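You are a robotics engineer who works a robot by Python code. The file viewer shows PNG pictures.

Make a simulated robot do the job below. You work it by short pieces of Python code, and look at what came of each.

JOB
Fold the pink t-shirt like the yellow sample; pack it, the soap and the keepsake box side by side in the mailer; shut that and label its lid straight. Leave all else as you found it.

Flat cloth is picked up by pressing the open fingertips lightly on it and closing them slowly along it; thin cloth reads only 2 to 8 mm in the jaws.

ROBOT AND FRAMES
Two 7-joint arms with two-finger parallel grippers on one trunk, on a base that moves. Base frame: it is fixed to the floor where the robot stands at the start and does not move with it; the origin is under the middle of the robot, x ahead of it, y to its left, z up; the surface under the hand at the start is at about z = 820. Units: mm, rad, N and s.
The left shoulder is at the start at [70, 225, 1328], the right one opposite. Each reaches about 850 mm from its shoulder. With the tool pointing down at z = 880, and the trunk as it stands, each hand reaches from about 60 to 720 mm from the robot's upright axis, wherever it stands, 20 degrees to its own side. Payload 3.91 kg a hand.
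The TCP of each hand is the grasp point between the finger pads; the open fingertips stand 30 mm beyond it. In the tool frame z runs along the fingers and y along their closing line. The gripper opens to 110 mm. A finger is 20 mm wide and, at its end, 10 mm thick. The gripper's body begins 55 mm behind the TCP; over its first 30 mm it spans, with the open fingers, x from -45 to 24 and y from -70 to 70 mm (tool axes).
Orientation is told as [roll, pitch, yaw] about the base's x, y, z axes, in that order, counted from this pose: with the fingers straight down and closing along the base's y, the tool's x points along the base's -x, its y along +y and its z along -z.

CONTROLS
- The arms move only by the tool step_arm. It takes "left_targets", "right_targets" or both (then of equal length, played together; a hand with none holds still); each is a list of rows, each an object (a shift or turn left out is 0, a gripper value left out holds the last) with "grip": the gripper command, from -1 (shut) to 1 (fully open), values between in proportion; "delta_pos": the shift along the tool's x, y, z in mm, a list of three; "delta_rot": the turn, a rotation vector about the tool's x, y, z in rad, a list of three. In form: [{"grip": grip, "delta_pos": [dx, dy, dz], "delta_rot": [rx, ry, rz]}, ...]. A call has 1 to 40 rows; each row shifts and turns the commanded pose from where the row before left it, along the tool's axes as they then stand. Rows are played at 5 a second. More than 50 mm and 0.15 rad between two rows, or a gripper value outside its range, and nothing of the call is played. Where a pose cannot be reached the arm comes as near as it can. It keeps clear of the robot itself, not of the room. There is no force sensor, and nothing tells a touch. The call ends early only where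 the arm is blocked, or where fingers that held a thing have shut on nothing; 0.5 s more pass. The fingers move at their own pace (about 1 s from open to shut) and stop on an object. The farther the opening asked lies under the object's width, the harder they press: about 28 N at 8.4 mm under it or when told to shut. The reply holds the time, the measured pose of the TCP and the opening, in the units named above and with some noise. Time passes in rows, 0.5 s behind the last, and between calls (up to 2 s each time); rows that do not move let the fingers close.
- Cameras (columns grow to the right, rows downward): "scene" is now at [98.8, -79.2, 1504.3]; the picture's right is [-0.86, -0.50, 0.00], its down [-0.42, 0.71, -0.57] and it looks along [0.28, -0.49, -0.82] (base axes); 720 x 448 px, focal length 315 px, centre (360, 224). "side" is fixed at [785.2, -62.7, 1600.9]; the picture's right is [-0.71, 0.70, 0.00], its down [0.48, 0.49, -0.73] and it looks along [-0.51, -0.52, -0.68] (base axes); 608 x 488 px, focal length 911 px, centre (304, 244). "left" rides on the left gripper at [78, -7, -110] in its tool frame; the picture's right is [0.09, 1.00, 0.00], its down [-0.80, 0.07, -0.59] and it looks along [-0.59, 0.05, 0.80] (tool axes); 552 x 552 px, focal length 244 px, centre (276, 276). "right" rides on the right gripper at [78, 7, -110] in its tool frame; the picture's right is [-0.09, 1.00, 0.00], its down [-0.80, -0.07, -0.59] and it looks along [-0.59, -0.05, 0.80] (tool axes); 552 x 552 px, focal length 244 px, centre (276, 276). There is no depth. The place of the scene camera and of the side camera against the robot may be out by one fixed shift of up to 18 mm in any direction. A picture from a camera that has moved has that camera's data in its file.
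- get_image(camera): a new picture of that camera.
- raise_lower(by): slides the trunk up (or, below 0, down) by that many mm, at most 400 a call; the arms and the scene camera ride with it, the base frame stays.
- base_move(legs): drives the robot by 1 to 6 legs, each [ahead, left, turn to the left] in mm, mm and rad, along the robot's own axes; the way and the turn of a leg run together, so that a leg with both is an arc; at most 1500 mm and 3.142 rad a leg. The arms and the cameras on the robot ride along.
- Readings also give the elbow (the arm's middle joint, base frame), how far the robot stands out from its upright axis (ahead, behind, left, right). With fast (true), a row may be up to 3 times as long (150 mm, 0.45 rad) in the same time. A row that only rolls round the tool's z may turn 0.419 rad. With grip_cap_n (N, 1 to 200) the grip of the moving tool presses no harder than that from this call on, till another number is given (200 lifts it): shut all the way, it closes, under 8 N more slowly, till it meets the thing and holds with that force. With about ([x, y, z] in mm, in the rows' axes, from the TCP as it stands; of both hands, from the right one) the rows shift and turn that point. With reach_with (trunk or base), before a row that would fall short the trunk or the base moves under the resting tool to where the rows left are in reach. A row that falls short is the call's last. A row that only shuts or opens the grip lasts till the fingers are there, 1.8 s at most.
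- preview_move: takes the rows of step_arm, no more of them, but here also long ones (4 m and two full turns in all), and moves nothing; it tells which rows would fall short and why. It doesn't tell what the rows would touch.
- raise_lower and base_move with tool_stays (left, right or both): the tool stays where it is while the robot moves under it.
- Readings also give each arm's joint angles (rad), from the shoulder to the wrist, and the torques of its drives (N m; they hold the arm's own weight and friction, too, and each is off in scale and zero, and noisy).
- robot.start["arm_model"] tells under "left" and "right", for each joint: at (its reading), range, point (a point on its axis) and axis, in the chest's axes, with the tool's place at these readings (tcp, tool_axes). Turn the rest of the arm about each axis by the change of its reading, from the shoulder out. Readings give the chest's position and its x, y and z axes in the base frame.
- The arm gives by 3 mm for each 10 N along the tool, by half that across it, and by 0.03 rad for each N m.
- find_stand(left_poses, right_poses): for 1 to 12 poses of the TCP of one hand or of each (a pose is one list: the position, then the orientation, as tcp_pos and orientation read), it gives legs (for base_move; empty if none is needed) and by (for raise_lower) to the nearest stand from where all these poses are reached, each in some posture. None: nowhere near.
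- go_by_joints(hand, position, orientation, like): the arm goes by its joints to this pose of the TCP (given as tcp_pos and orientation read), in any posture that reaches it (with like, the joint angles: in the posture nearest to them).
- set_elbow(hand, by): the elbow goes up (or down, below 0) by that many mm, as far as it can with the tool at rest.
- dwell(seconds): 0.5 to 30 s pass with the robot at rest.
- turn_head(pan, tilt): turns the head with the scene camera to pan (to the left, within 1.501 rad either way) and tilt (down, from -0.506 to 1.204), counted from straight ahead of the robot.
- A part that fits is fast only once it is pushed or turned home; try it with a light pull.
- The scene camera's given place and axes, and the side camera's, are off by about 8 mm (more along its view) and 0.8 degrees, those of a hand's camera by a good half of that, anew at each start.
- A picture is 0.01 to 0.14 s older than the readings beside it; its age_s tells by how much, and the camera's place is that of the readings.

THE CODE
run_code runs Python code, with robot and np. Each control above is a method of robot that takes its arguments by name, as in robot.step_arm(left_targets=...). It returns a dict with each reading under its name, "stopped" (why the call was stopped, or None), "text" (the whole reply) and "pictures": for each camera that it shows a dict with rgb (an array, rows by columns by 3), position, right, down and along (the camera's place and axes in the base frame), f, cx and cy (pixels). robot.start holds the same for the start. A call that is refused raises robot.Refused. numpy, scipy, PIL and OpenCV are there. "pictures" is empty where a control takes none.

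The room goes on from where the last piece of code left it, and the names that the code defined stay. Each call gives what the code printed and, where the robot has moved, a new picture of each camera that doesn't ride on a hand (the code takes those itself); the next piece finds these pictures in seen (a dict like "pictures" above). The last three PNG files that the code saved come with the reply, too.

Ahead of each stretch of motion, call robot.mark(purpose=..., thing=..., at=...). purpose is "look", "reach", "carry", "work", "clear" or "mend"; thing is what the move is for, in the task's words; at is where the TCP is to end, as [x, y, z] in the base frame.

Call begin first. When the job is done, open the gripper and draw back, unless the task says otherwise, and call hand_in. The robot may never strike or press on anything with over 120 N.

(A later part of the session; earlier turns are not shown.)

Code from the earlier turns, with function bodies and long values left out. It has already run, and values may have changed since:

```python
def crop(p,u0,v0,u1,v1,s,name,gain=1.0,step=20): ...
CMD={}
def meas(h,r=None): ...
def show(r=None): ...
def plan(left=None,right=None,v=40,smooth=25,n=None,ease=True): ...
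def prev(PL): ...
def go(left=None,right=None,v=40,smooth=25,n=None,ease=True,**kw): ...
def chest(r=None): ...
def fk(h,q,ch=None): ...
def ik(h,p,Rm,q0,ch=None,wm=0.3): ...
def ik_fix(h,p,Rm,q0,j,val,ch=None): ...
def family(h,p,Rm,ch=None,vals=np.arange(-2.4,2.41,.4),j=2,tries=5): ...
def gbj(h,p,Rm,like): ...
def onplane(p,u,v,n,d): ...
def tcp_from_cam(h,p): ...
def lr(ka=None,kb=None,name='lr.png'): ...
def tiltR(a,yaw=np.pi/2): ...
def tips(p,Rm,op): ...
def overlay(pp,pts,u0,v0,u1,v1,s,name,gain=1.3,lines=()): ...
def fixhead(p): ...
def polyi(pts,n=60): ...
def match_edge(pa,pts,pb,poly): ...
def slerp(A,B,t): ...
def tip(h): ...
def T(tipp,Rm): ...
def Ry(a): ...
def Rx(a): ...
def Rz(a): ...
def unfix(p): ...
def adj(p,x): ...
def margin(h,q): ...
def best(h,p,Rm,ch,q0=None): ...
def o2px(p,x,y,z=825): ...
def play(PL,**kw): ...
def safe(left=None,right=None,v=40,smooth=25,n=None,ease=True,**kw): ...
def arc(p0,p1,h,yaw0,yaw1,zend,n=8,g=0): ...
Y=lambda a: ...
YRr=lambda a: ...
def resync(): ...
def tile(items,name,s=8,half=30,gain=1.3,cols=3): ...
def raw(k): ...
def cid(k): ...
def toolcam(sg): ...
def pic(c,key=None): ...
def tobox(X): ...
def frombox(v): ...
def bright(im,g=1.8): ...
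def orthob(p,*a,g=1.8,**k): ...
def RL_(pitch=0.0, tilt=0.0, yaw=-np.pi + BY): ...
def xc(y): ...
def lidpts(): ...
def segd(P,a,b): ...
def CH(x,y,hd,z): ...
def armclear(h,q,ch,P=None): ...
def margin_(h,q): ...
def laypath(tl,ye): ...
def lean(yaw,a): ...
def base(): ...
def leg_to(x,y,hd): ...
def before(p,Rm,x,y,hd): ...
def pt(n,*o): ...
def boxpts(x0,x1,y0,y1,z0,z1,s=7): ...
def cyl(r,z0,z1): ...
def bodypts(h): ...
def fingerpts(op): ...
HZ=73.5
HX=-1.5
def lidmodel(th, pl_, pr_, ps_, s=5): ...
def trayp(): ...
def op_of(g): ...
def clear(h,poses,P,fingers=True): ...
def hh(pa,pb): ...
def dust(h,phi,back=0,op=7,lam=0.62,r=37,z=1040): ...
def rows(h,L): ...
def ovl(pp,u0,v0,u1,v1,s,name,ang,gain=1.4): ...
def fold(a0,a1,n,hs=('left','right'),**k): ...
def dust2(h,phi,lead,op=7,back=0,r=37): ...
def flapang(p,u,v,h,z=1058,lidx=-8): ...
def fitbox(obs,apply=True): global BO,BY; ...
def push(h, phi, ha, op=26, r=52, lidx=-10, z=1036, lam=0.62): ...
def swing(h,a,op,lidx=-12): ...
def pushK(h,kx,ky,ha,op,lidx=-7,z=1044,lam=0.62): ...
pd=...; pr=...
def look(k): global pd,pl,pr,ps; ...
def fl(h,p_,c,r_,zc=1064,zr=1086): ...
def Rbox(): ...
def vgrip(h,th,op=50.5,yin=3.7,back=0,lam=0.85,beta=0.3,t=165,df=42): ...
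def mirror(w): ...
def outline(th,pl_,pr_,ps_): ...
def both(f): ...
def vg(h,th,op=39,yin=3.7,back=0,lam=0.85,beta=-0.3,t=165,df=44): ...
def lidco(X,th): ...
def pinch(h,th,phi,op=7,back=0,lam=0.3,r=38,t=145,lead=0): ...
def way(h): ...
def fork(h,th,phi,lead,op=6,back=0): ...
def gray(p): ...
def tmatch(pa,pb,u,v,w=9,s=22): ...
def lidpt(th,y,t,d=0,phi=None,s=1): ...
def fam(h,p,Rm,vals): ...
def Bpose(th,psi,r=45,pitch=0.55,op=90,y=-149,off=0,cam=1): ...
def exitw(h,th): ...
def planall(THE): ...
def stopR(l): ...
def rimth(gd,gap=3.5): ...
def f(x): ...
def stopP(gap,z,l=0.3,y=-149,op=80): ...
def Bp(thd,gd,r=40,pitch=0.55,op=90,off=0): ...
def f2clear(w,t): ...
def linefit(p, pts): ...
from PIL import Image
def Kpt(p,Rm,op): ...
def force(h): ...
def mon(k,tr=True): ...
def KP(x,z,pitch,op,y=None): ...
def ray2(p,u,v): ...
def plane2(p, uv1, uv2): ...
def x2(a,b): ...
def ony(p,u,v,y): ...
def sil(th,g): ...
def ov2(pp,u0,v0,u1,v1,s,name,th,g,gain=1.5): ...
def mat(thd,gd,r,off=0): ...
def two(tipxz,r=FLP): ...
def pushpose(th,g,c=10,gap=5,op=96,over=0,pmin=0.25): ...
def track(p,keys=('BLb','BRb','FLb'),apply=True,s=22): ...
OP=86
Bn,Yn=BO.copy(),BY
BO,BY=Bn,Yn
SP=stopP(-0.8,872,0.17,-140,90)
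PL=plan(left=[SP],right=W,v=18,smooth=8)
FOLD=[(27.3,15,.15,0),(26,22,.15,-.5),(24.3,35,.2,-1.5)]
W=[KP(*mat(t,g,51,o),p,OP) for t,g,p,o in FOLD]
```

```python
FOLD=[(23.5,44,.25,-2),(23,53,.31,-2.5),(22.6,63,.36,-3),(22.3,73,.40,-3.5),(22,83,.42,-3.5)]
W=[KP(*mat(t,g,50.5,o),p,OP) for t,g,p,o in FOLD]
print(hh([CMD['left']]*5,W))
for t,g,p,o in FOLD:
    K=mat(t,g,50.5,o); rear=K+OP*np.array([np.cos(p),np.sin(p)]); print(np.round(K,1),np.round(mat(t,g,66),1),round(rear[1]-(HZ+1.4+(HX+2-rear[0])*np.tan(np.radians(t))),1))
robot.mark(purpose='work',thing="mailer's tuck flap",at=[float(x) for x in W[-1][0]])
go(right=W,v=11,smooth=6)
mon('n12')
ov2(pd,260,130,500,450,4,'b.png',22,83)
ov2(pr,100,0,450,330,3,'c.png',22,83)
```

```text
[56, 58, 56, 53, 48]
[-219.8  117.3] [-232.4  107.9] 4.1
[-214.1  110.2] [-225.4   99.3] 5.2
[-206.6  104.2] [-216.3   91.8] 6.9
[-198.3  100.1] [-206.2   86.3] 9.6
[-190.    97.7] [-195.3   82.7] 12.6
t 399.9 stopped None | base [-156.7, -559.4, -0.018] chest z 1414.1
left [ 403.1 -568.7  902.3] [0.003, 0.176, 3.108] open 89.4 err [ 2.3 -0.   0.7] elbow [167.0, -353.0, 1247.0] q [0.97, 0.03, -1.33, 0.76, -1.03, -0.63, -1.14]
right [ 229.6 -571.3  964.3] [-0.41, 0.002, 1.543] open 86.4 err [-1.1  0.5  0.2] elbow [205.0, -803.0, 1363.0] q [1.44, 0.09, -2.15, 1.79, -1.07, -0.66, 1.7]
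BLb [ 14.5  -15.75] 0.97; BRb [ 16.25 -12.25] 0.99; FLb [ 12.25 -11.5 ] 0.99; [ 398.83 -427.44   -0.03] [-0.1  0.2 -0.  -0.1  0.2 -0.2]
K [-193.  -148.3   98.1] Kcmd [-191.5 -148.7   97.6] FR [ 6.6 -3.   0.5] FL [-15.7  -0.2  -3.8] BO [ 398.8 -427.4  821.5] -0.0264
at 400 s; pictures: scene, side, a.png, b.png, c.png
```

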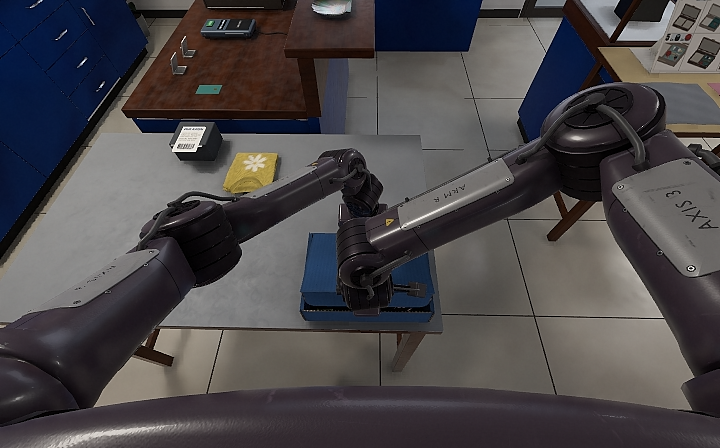

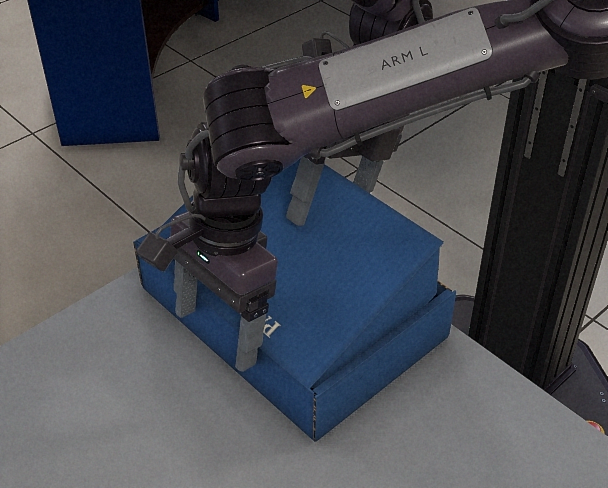

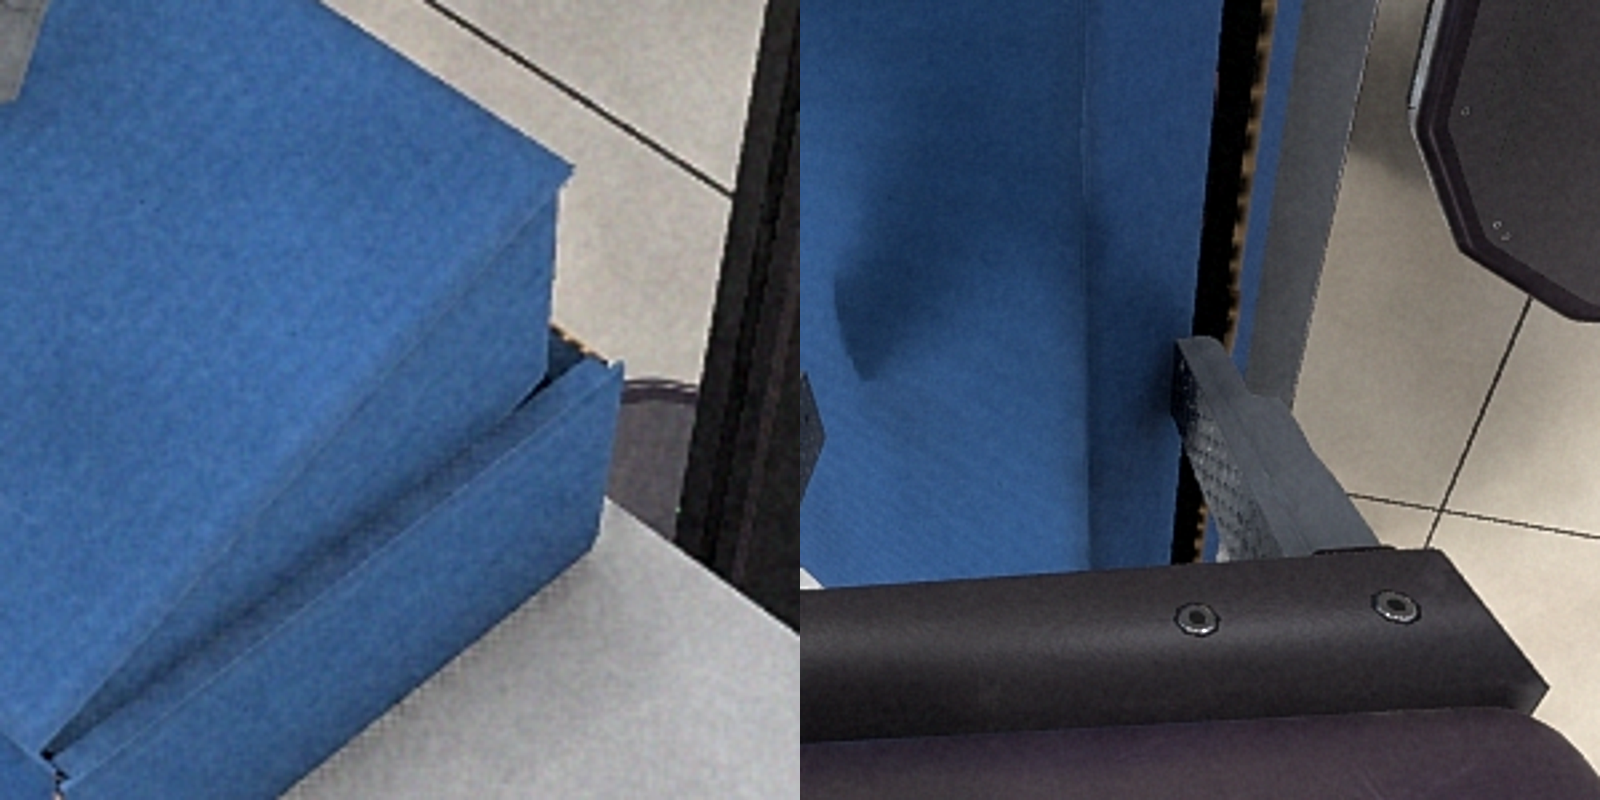

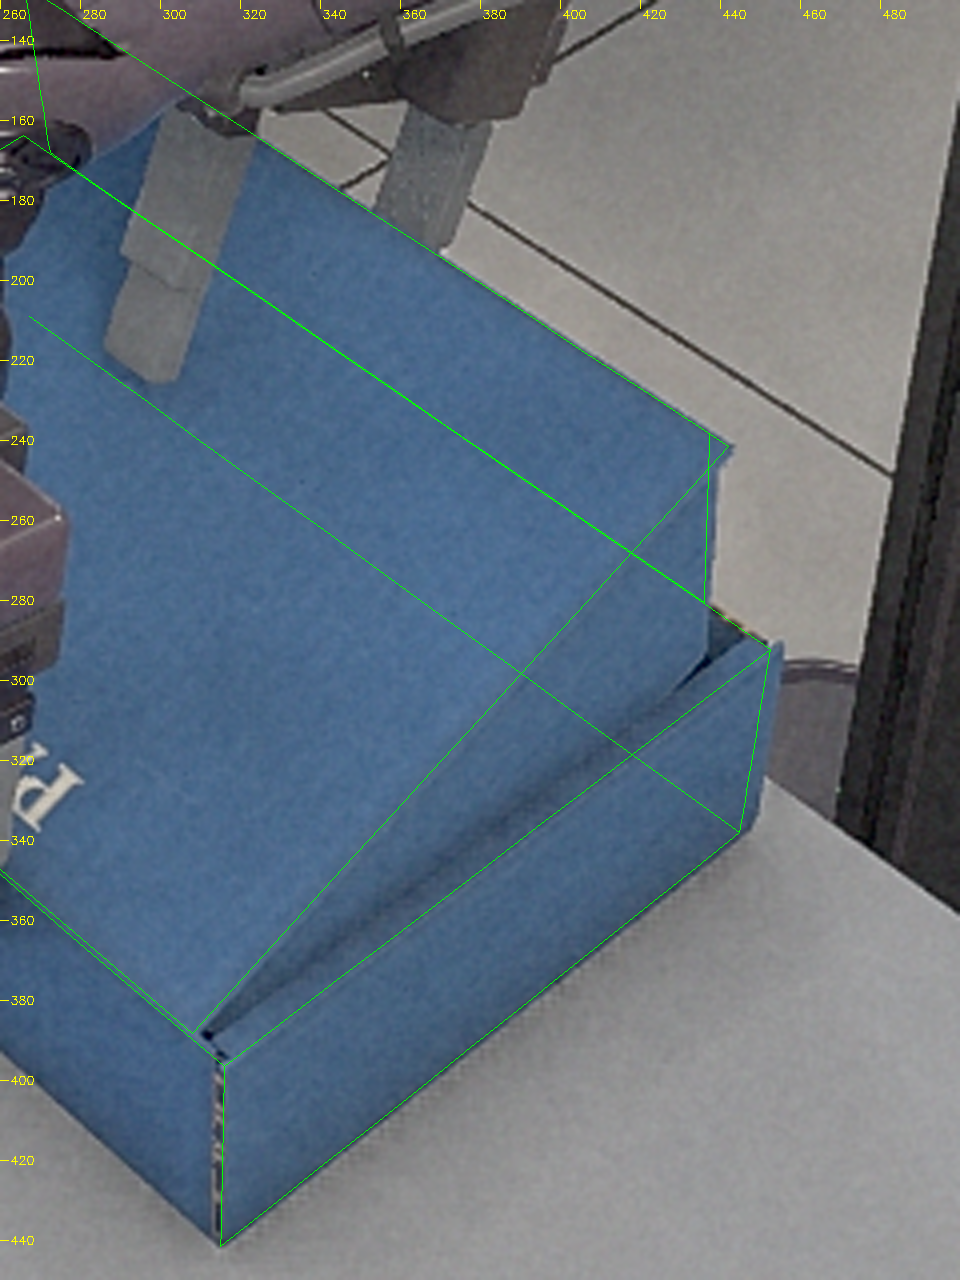

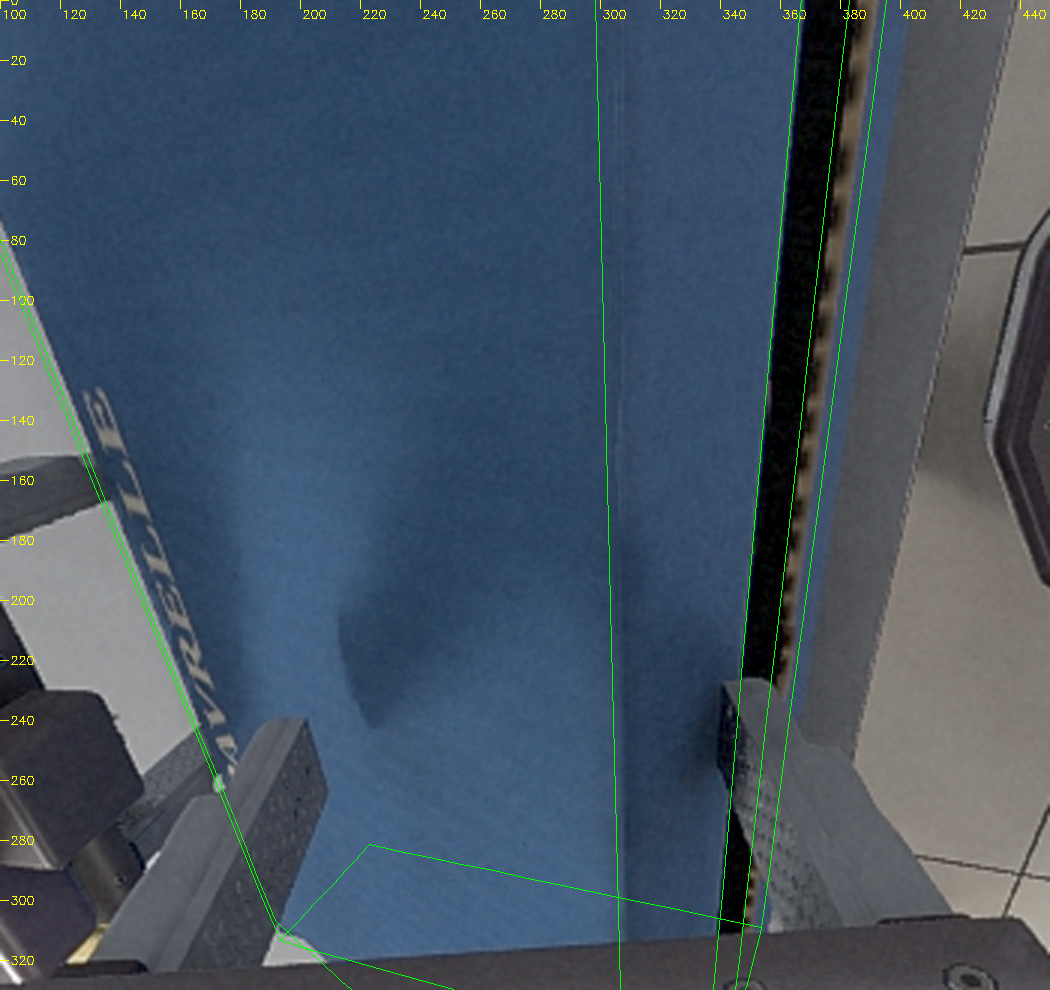

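```python
W=[KP(-191.0,88,0.42,OP),KP(-192.0,77.5,0.42,OP)]
robot.mark(purpose='work',thing="mailer's tuck flap",at=[float(x) for x in W[-1][0]])
go(right=W,v=8,smooth=6)
mon('n13')
ov2(pd,260,130,500,450,4,'b.png',16,89)
ov2(pr,100,0,450,330,3,'c.png',16,89)
```

```text
t 401.1 stopped None | base [-156.7, -559.4, -0.018] chest z 1414.1
left [ 403.1 -568.7  902.3] [0.003, 0.176, 3.108] open 89.4 err [ 2.3 -0.   0.7] elbow [167.0, -353.0, 1247.0] q [0.97, 0.03, -1.33, 0.76, -1.03, -0.63, -1.14]
right [ 228.  -571.2  944.2] [-0.412, 0.002, 1.545] open 86.4 err [-2.   0.6  0.3] elbow [203.0, -800.0, 1350.0] q [1.4, 0.08, -2.18, 1.74, -1.02, -0.69, 1.66]
BLb [ 14.5  -15.75] 0.98; BRb [ 16.25 -12.5 ] 0.99; FLb [ 12.25 -11.75] 0.99; [ 398.69 -427.59   -0.03] [-0.1  0.1 -0.   0.   0.1 -0.1]
K [-194.4 -148.2   77.9] Kcmd [-192.  -148.7   77.4] FR [12.  -3.9  1.4] FL [-15.7  -0.2  -3.8] BO [ 398.7 -427.6  821.5] -0.0265
at 401 s; pictures: scene, side, a.png, b.png, c.png
```

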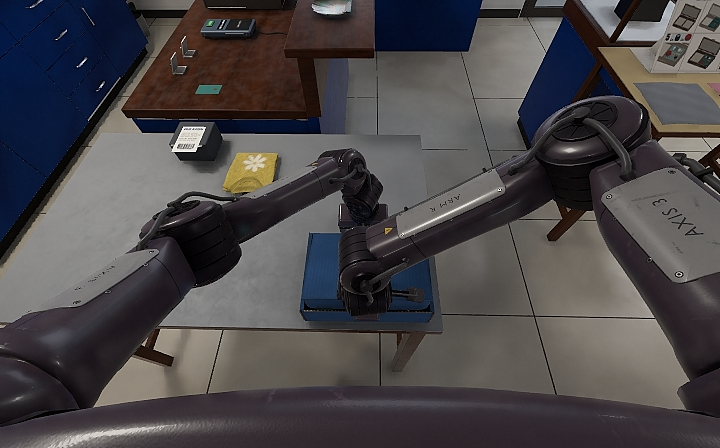

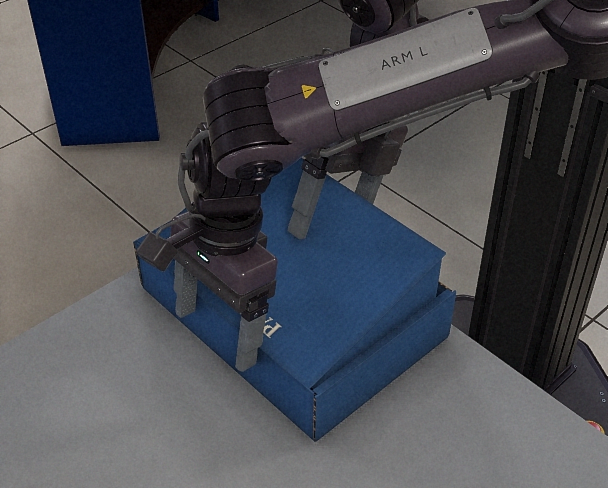

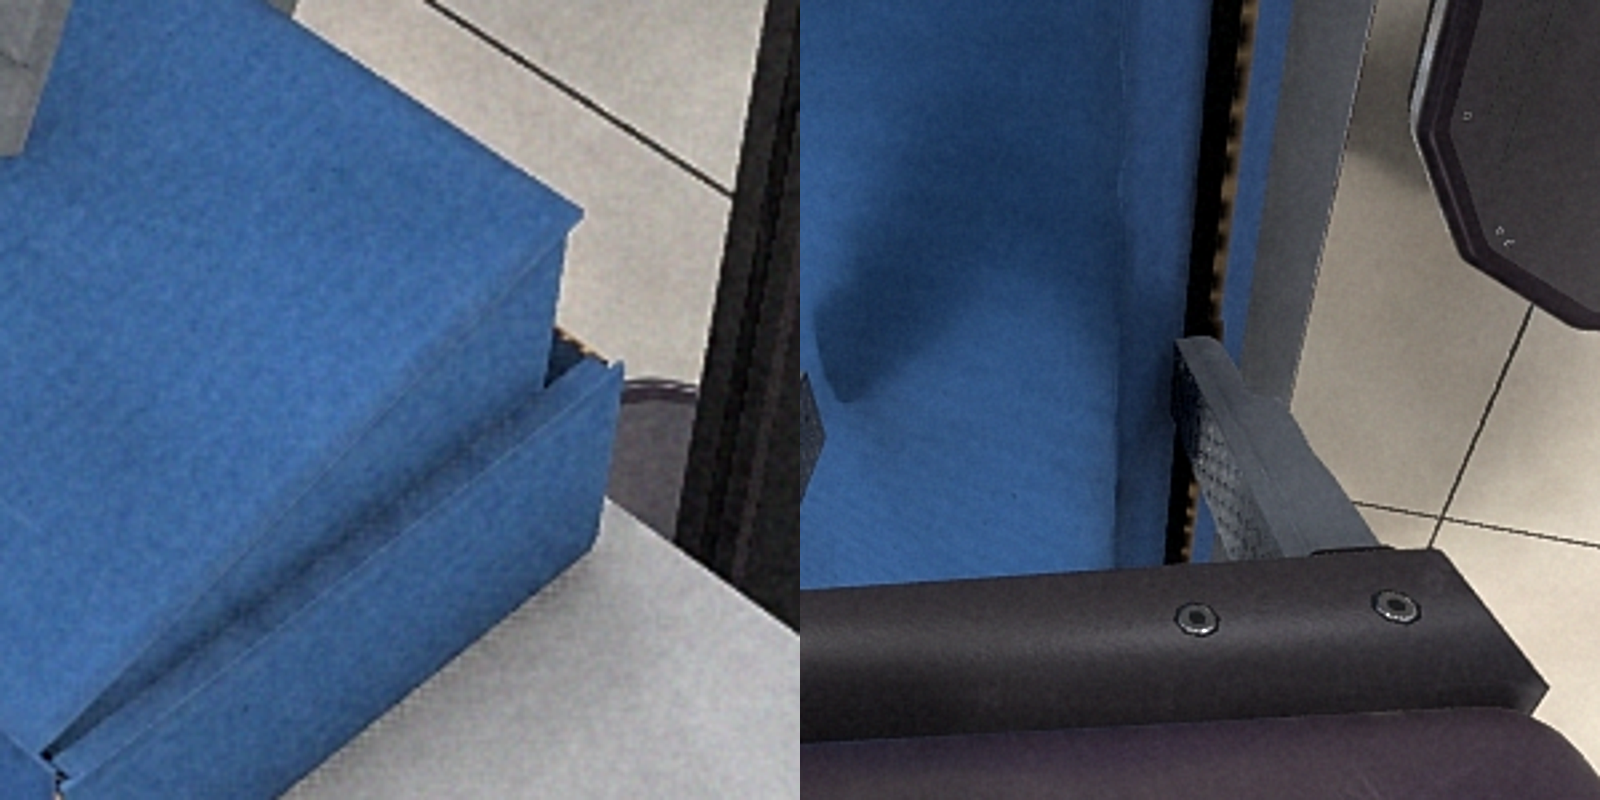

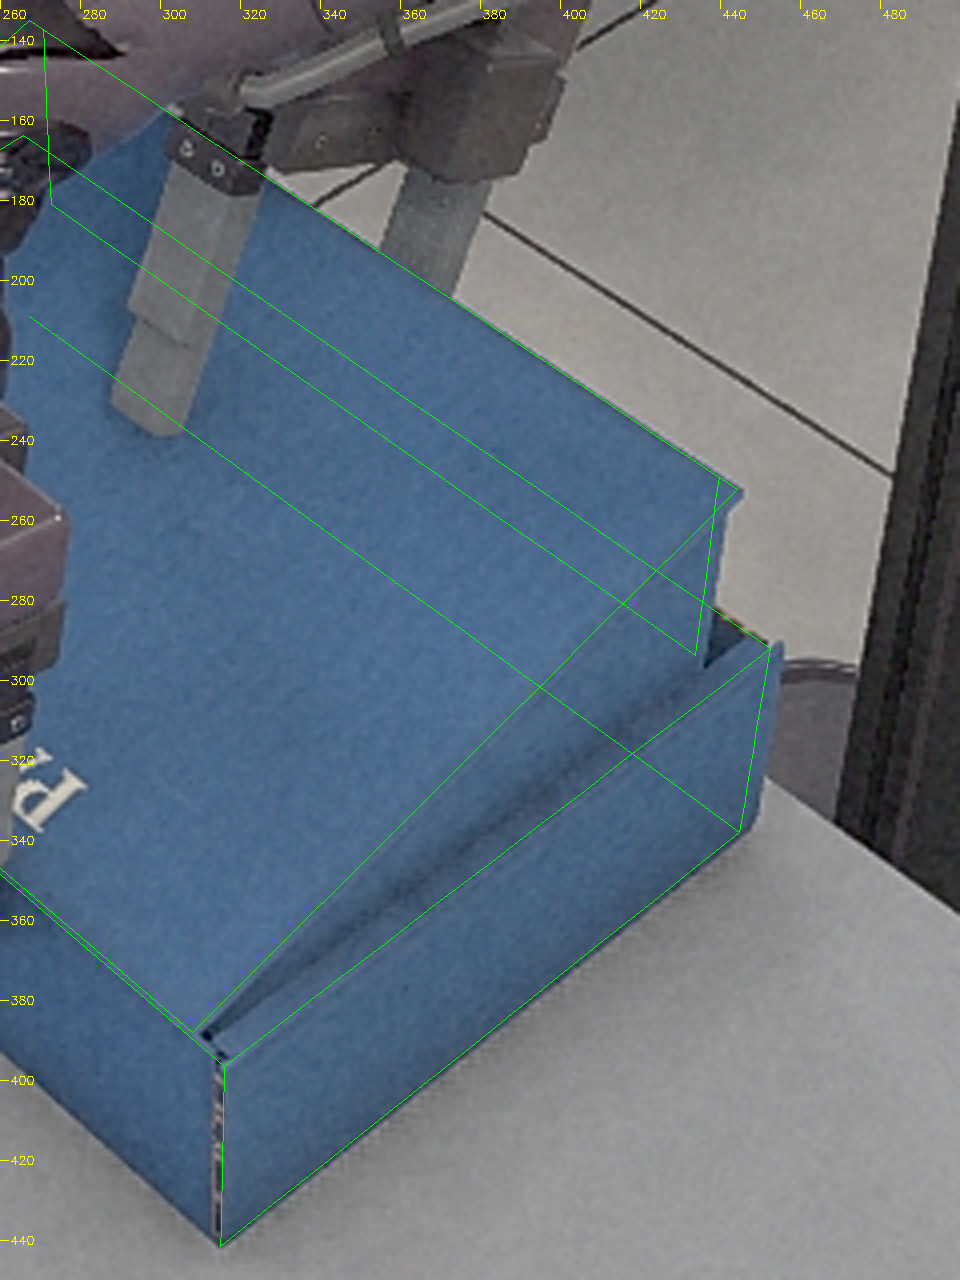

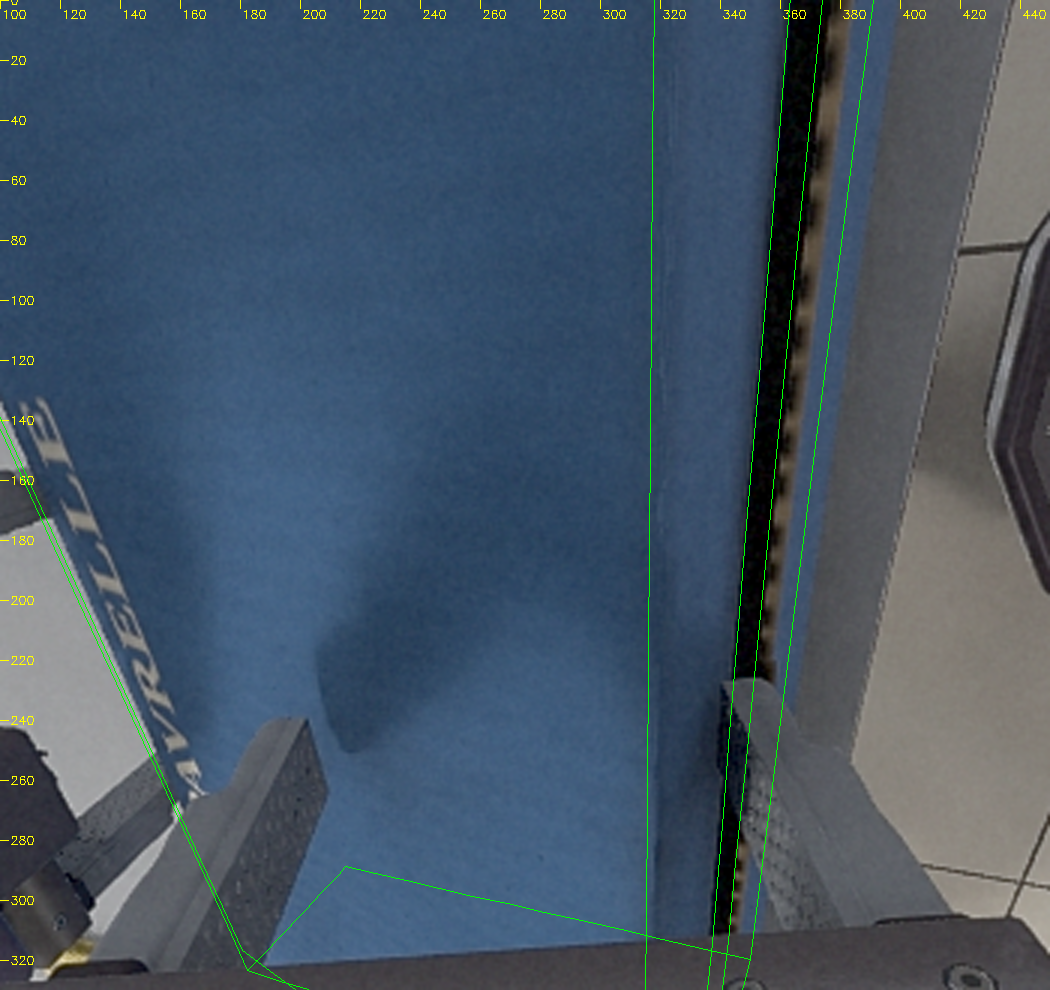

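```python
def RP(x,z,p,op=OP): return KP(x-op*np.cos(p),z-op*np.sin(p),p,op)
def lidpt(thd,a,off=1.4):
    th=np.radians(thd); return np.array([HX-a*np.cos(th)+off*np.sin(th),HZ+a*np.sin(th)+off*np.cos(th)])
W=[KP(-207,78.5,0.42,OP),RP(*lidpt(16,155,5),0.40),RP(*(lidpt(16,176,3)+[-1.2,0]),0.36),RP(*(lidpt(12,176)+[-1.2,0]),0.34),RP(*(lidpt(8,176)+[-1.2,0]),0.32)]
PL=plan(right=W,v=13,smooth=6)
for p,Rm,g in PL['right']:
    K=Kpt(p,Rm,OP); rear=tobox(p+Rm@[0,np.sign((Rbox().T@Rm)[0,1])*OP/2,30]); print(np.round(K[[0,2]],1),np.round(rear[[0,2]],1),round(np.degrees(np.arctan2(rear[2]-1.4-HZ,HX-1.2-rear[0])),1))
robot.mark(purpose='work',thing="mailer's lid",at=[float(x) for x in W[-1][0]])
play(PL); show()
mon('n14')
ov2(pd,260,130,500,450,4,'b.png',8,89)
ov2(pr,100,0,450,330,3,'c.png',8,89)
```

```text
[-195.9   77.8] [-117.4  112.8] 18.3
[-204.6   78.6] [-126.   113.6] 17.4
[-215.9   82.3] [-137.1  116.7] 17.3
[-227.2   86.9] [-148.   120.4] 17.4
[-239.1   90.8] [-159.3  122.8] 17.0
[-250.1   92.6] [-169.7  123. ] 16.1
[-255.1   84.2] [-174.1  113. ] 12.5
[-257.4   76.1] [-176.   103.7] 9.5
[-258.4   72.3] [-176.8   99.4] 8.0
t 403.2 stopped None | base [-156.7, -559.4, -0.018] chest z 1413.9
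left [ 402.  -569.2  901.9] [0.003, 0.175, 3.107] open 89.4 err [ 1.2 -0.5  0.3] elbow [166.0, -353.0, 1247.0] q [0.96, 0.03, -1.33, 0.76, -1.03, -0.63, -1.14]
right [ 168.  -569.7  936.4] [-0.323, -0.002, 1.545] open 86.0 err [0.2 0.6 0.6] elbow [199.0, -796.0, 1333.0] q [1.33, 0.07, -2.17, 1.83, -1.09, -0.7, 1.77]
BLb [ 15.25 -16.75] 0.97; BRb [ 17.5  -13.25] 0.99; FLb [ 13.   -12.25] 0.99; [ 397.39 -427.8    -0.03] [-0.1  0.2 -0.1 -0.1  0.2 -0.2]
K [-256.5 -148.3   72.8] Kcmd [-256.9 -149.    72.3] FR [-1.8 -4.3 -2.3] FL [-8.3  3.3 -1.9] BO [ 397.4 -427.8  821.5] -0.0282
at 403 s; pictures: scene, side, a.png, b.png, c.png
```

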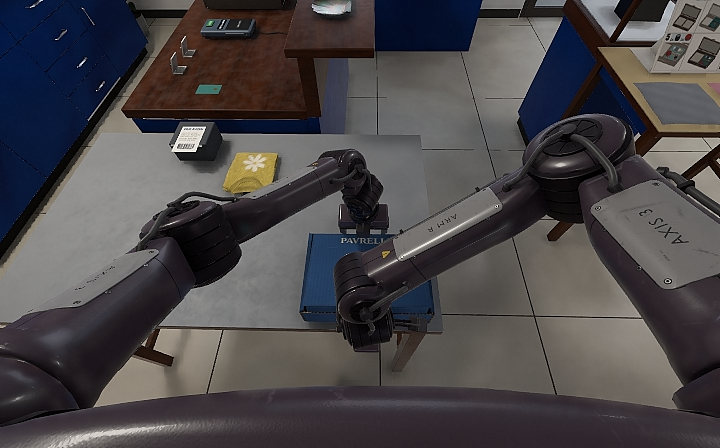

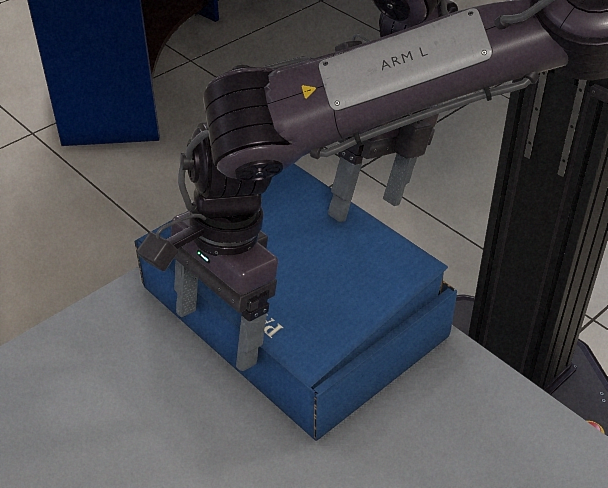

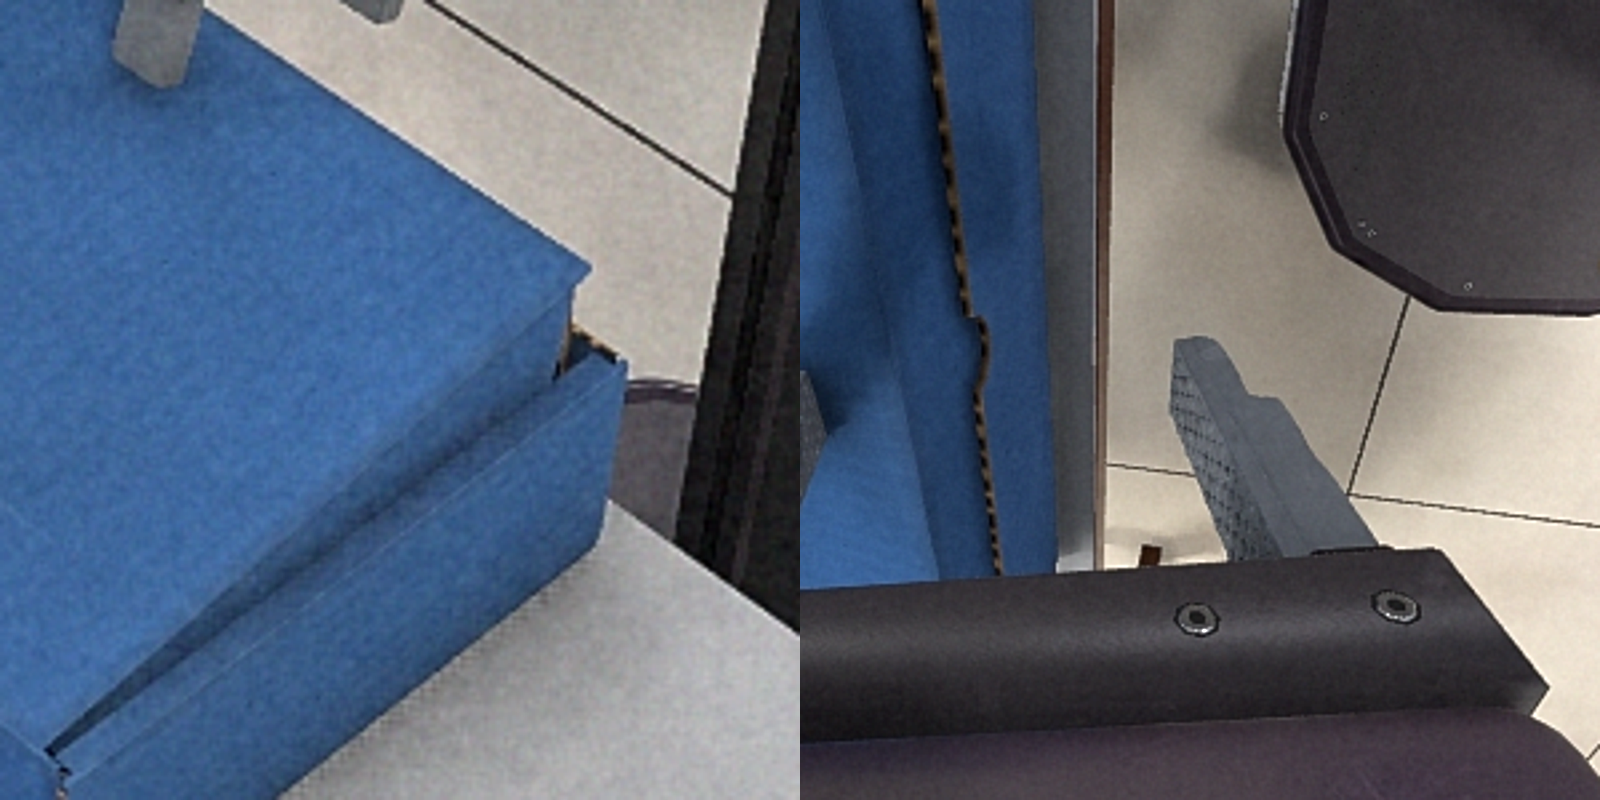

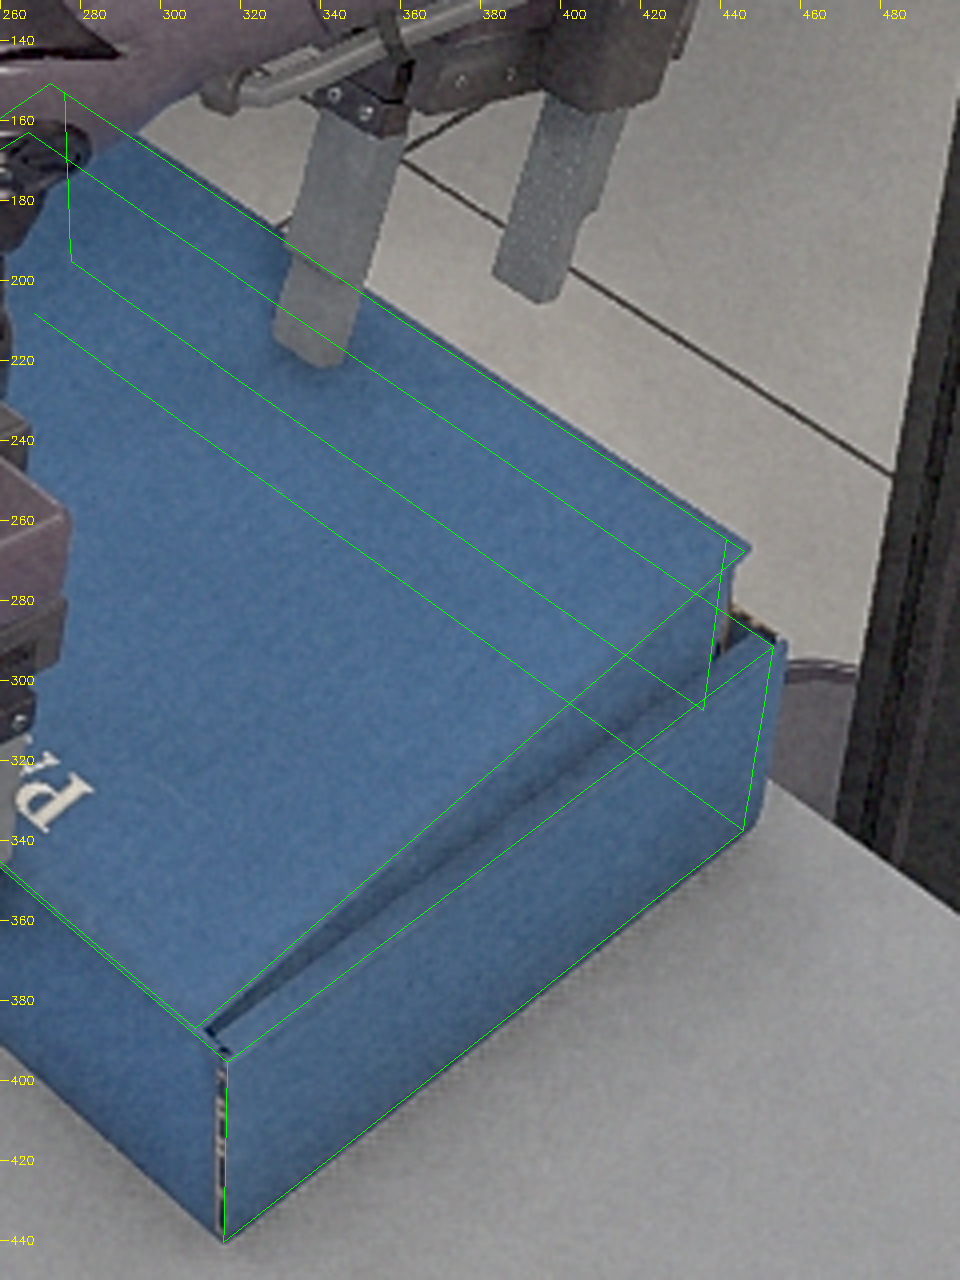

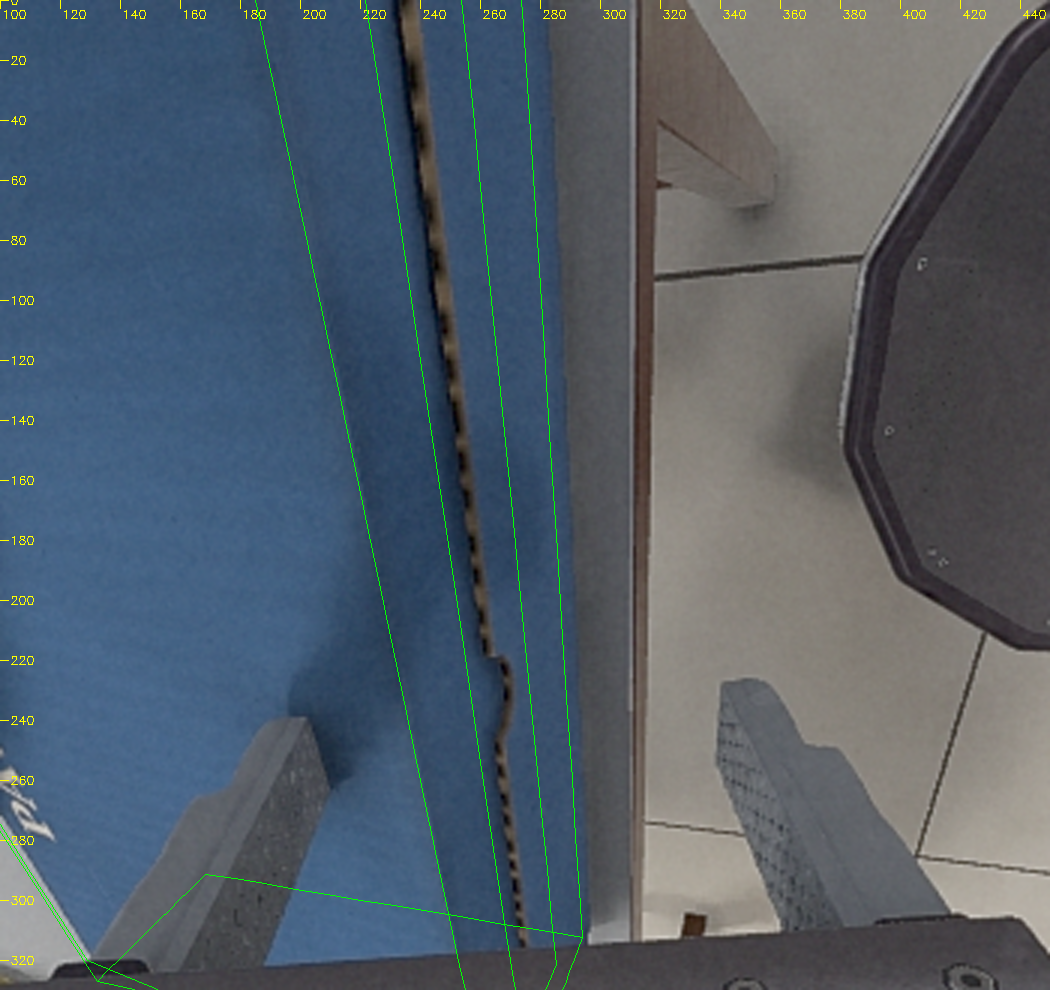

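```python
W=[RP(*lidpt(3,176),0.30),RP(*lidpt(-0.9,176),0.30)]
robot.mark(purpose='work',thing="mailer's lid",at=[float(x) for x in W[-1][0]])
go(right=W,v=9,smooth=6)
mon('n15')
p,Rm=meas('right'); print('rear',tobox(p+Rm@[0,np.sign((Rbox().T@Rm)[0,1])*OP/2,30]))
crop(pd,280,220,480,420,5,'b.png') if False else None
Image.fromarray(np.clip(pd['rgb'][130:460,120:480]*1.6,0,255).astype(np.uint8)).resize((1440,1320),Image.BICUBIC).save('b.png')
Image.fromarray(np.clip(pr['rgb']*1.5,0,255).astype(np.uint8)).resize((1104,1104),Image.BICUBIC).save('c.png')
```

```text
t 404.5 stopped None | base [-156.8, -559.4, -0.018] chest z 1413.9
left [ 401.9 -568.9  902.1] [0.003, 0.175, 3.108] open 89.4 err [ 1.1 -0.2  0.5] elbow [167.0, -353.0, 1247.0] q [0.96, 0.03, -1.33, 0.76, -1.03, -0.63, -1.14]
right [ 166.2 -569.6  910.2] [-0.305, -0.002, 1.545] open 86.0 err [0.4 0.5 0.6] elbow [194.0, -795.0, 1318.0] q [1.29, 0.06, -2.21, 1.76, -1.01, -0.7, 1.69]
BLb [ 15.25 -16.75] 0.97; BRb [ 17.5 -13. ] 0.99; FLb [ 13.25 -12.5 ] 0.99; [ 397.24 -427.66   -0.03] [ 0.1  0.2 -0.1 -0.2  0.  -0. ]
K [-259.1 -148.2   47.2] Kcmd [-259.6 -148.7   46.7] FR [-2.8 -3.6 -2.6] FL [-7.7  1.3 -2.5] BO [ 397.2 -427.7  821.5] -0.0273
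rear [-177.06 -148.08   73.  ]
at 404 s; pictures: scene, side, a.png, b.png, c.png
```

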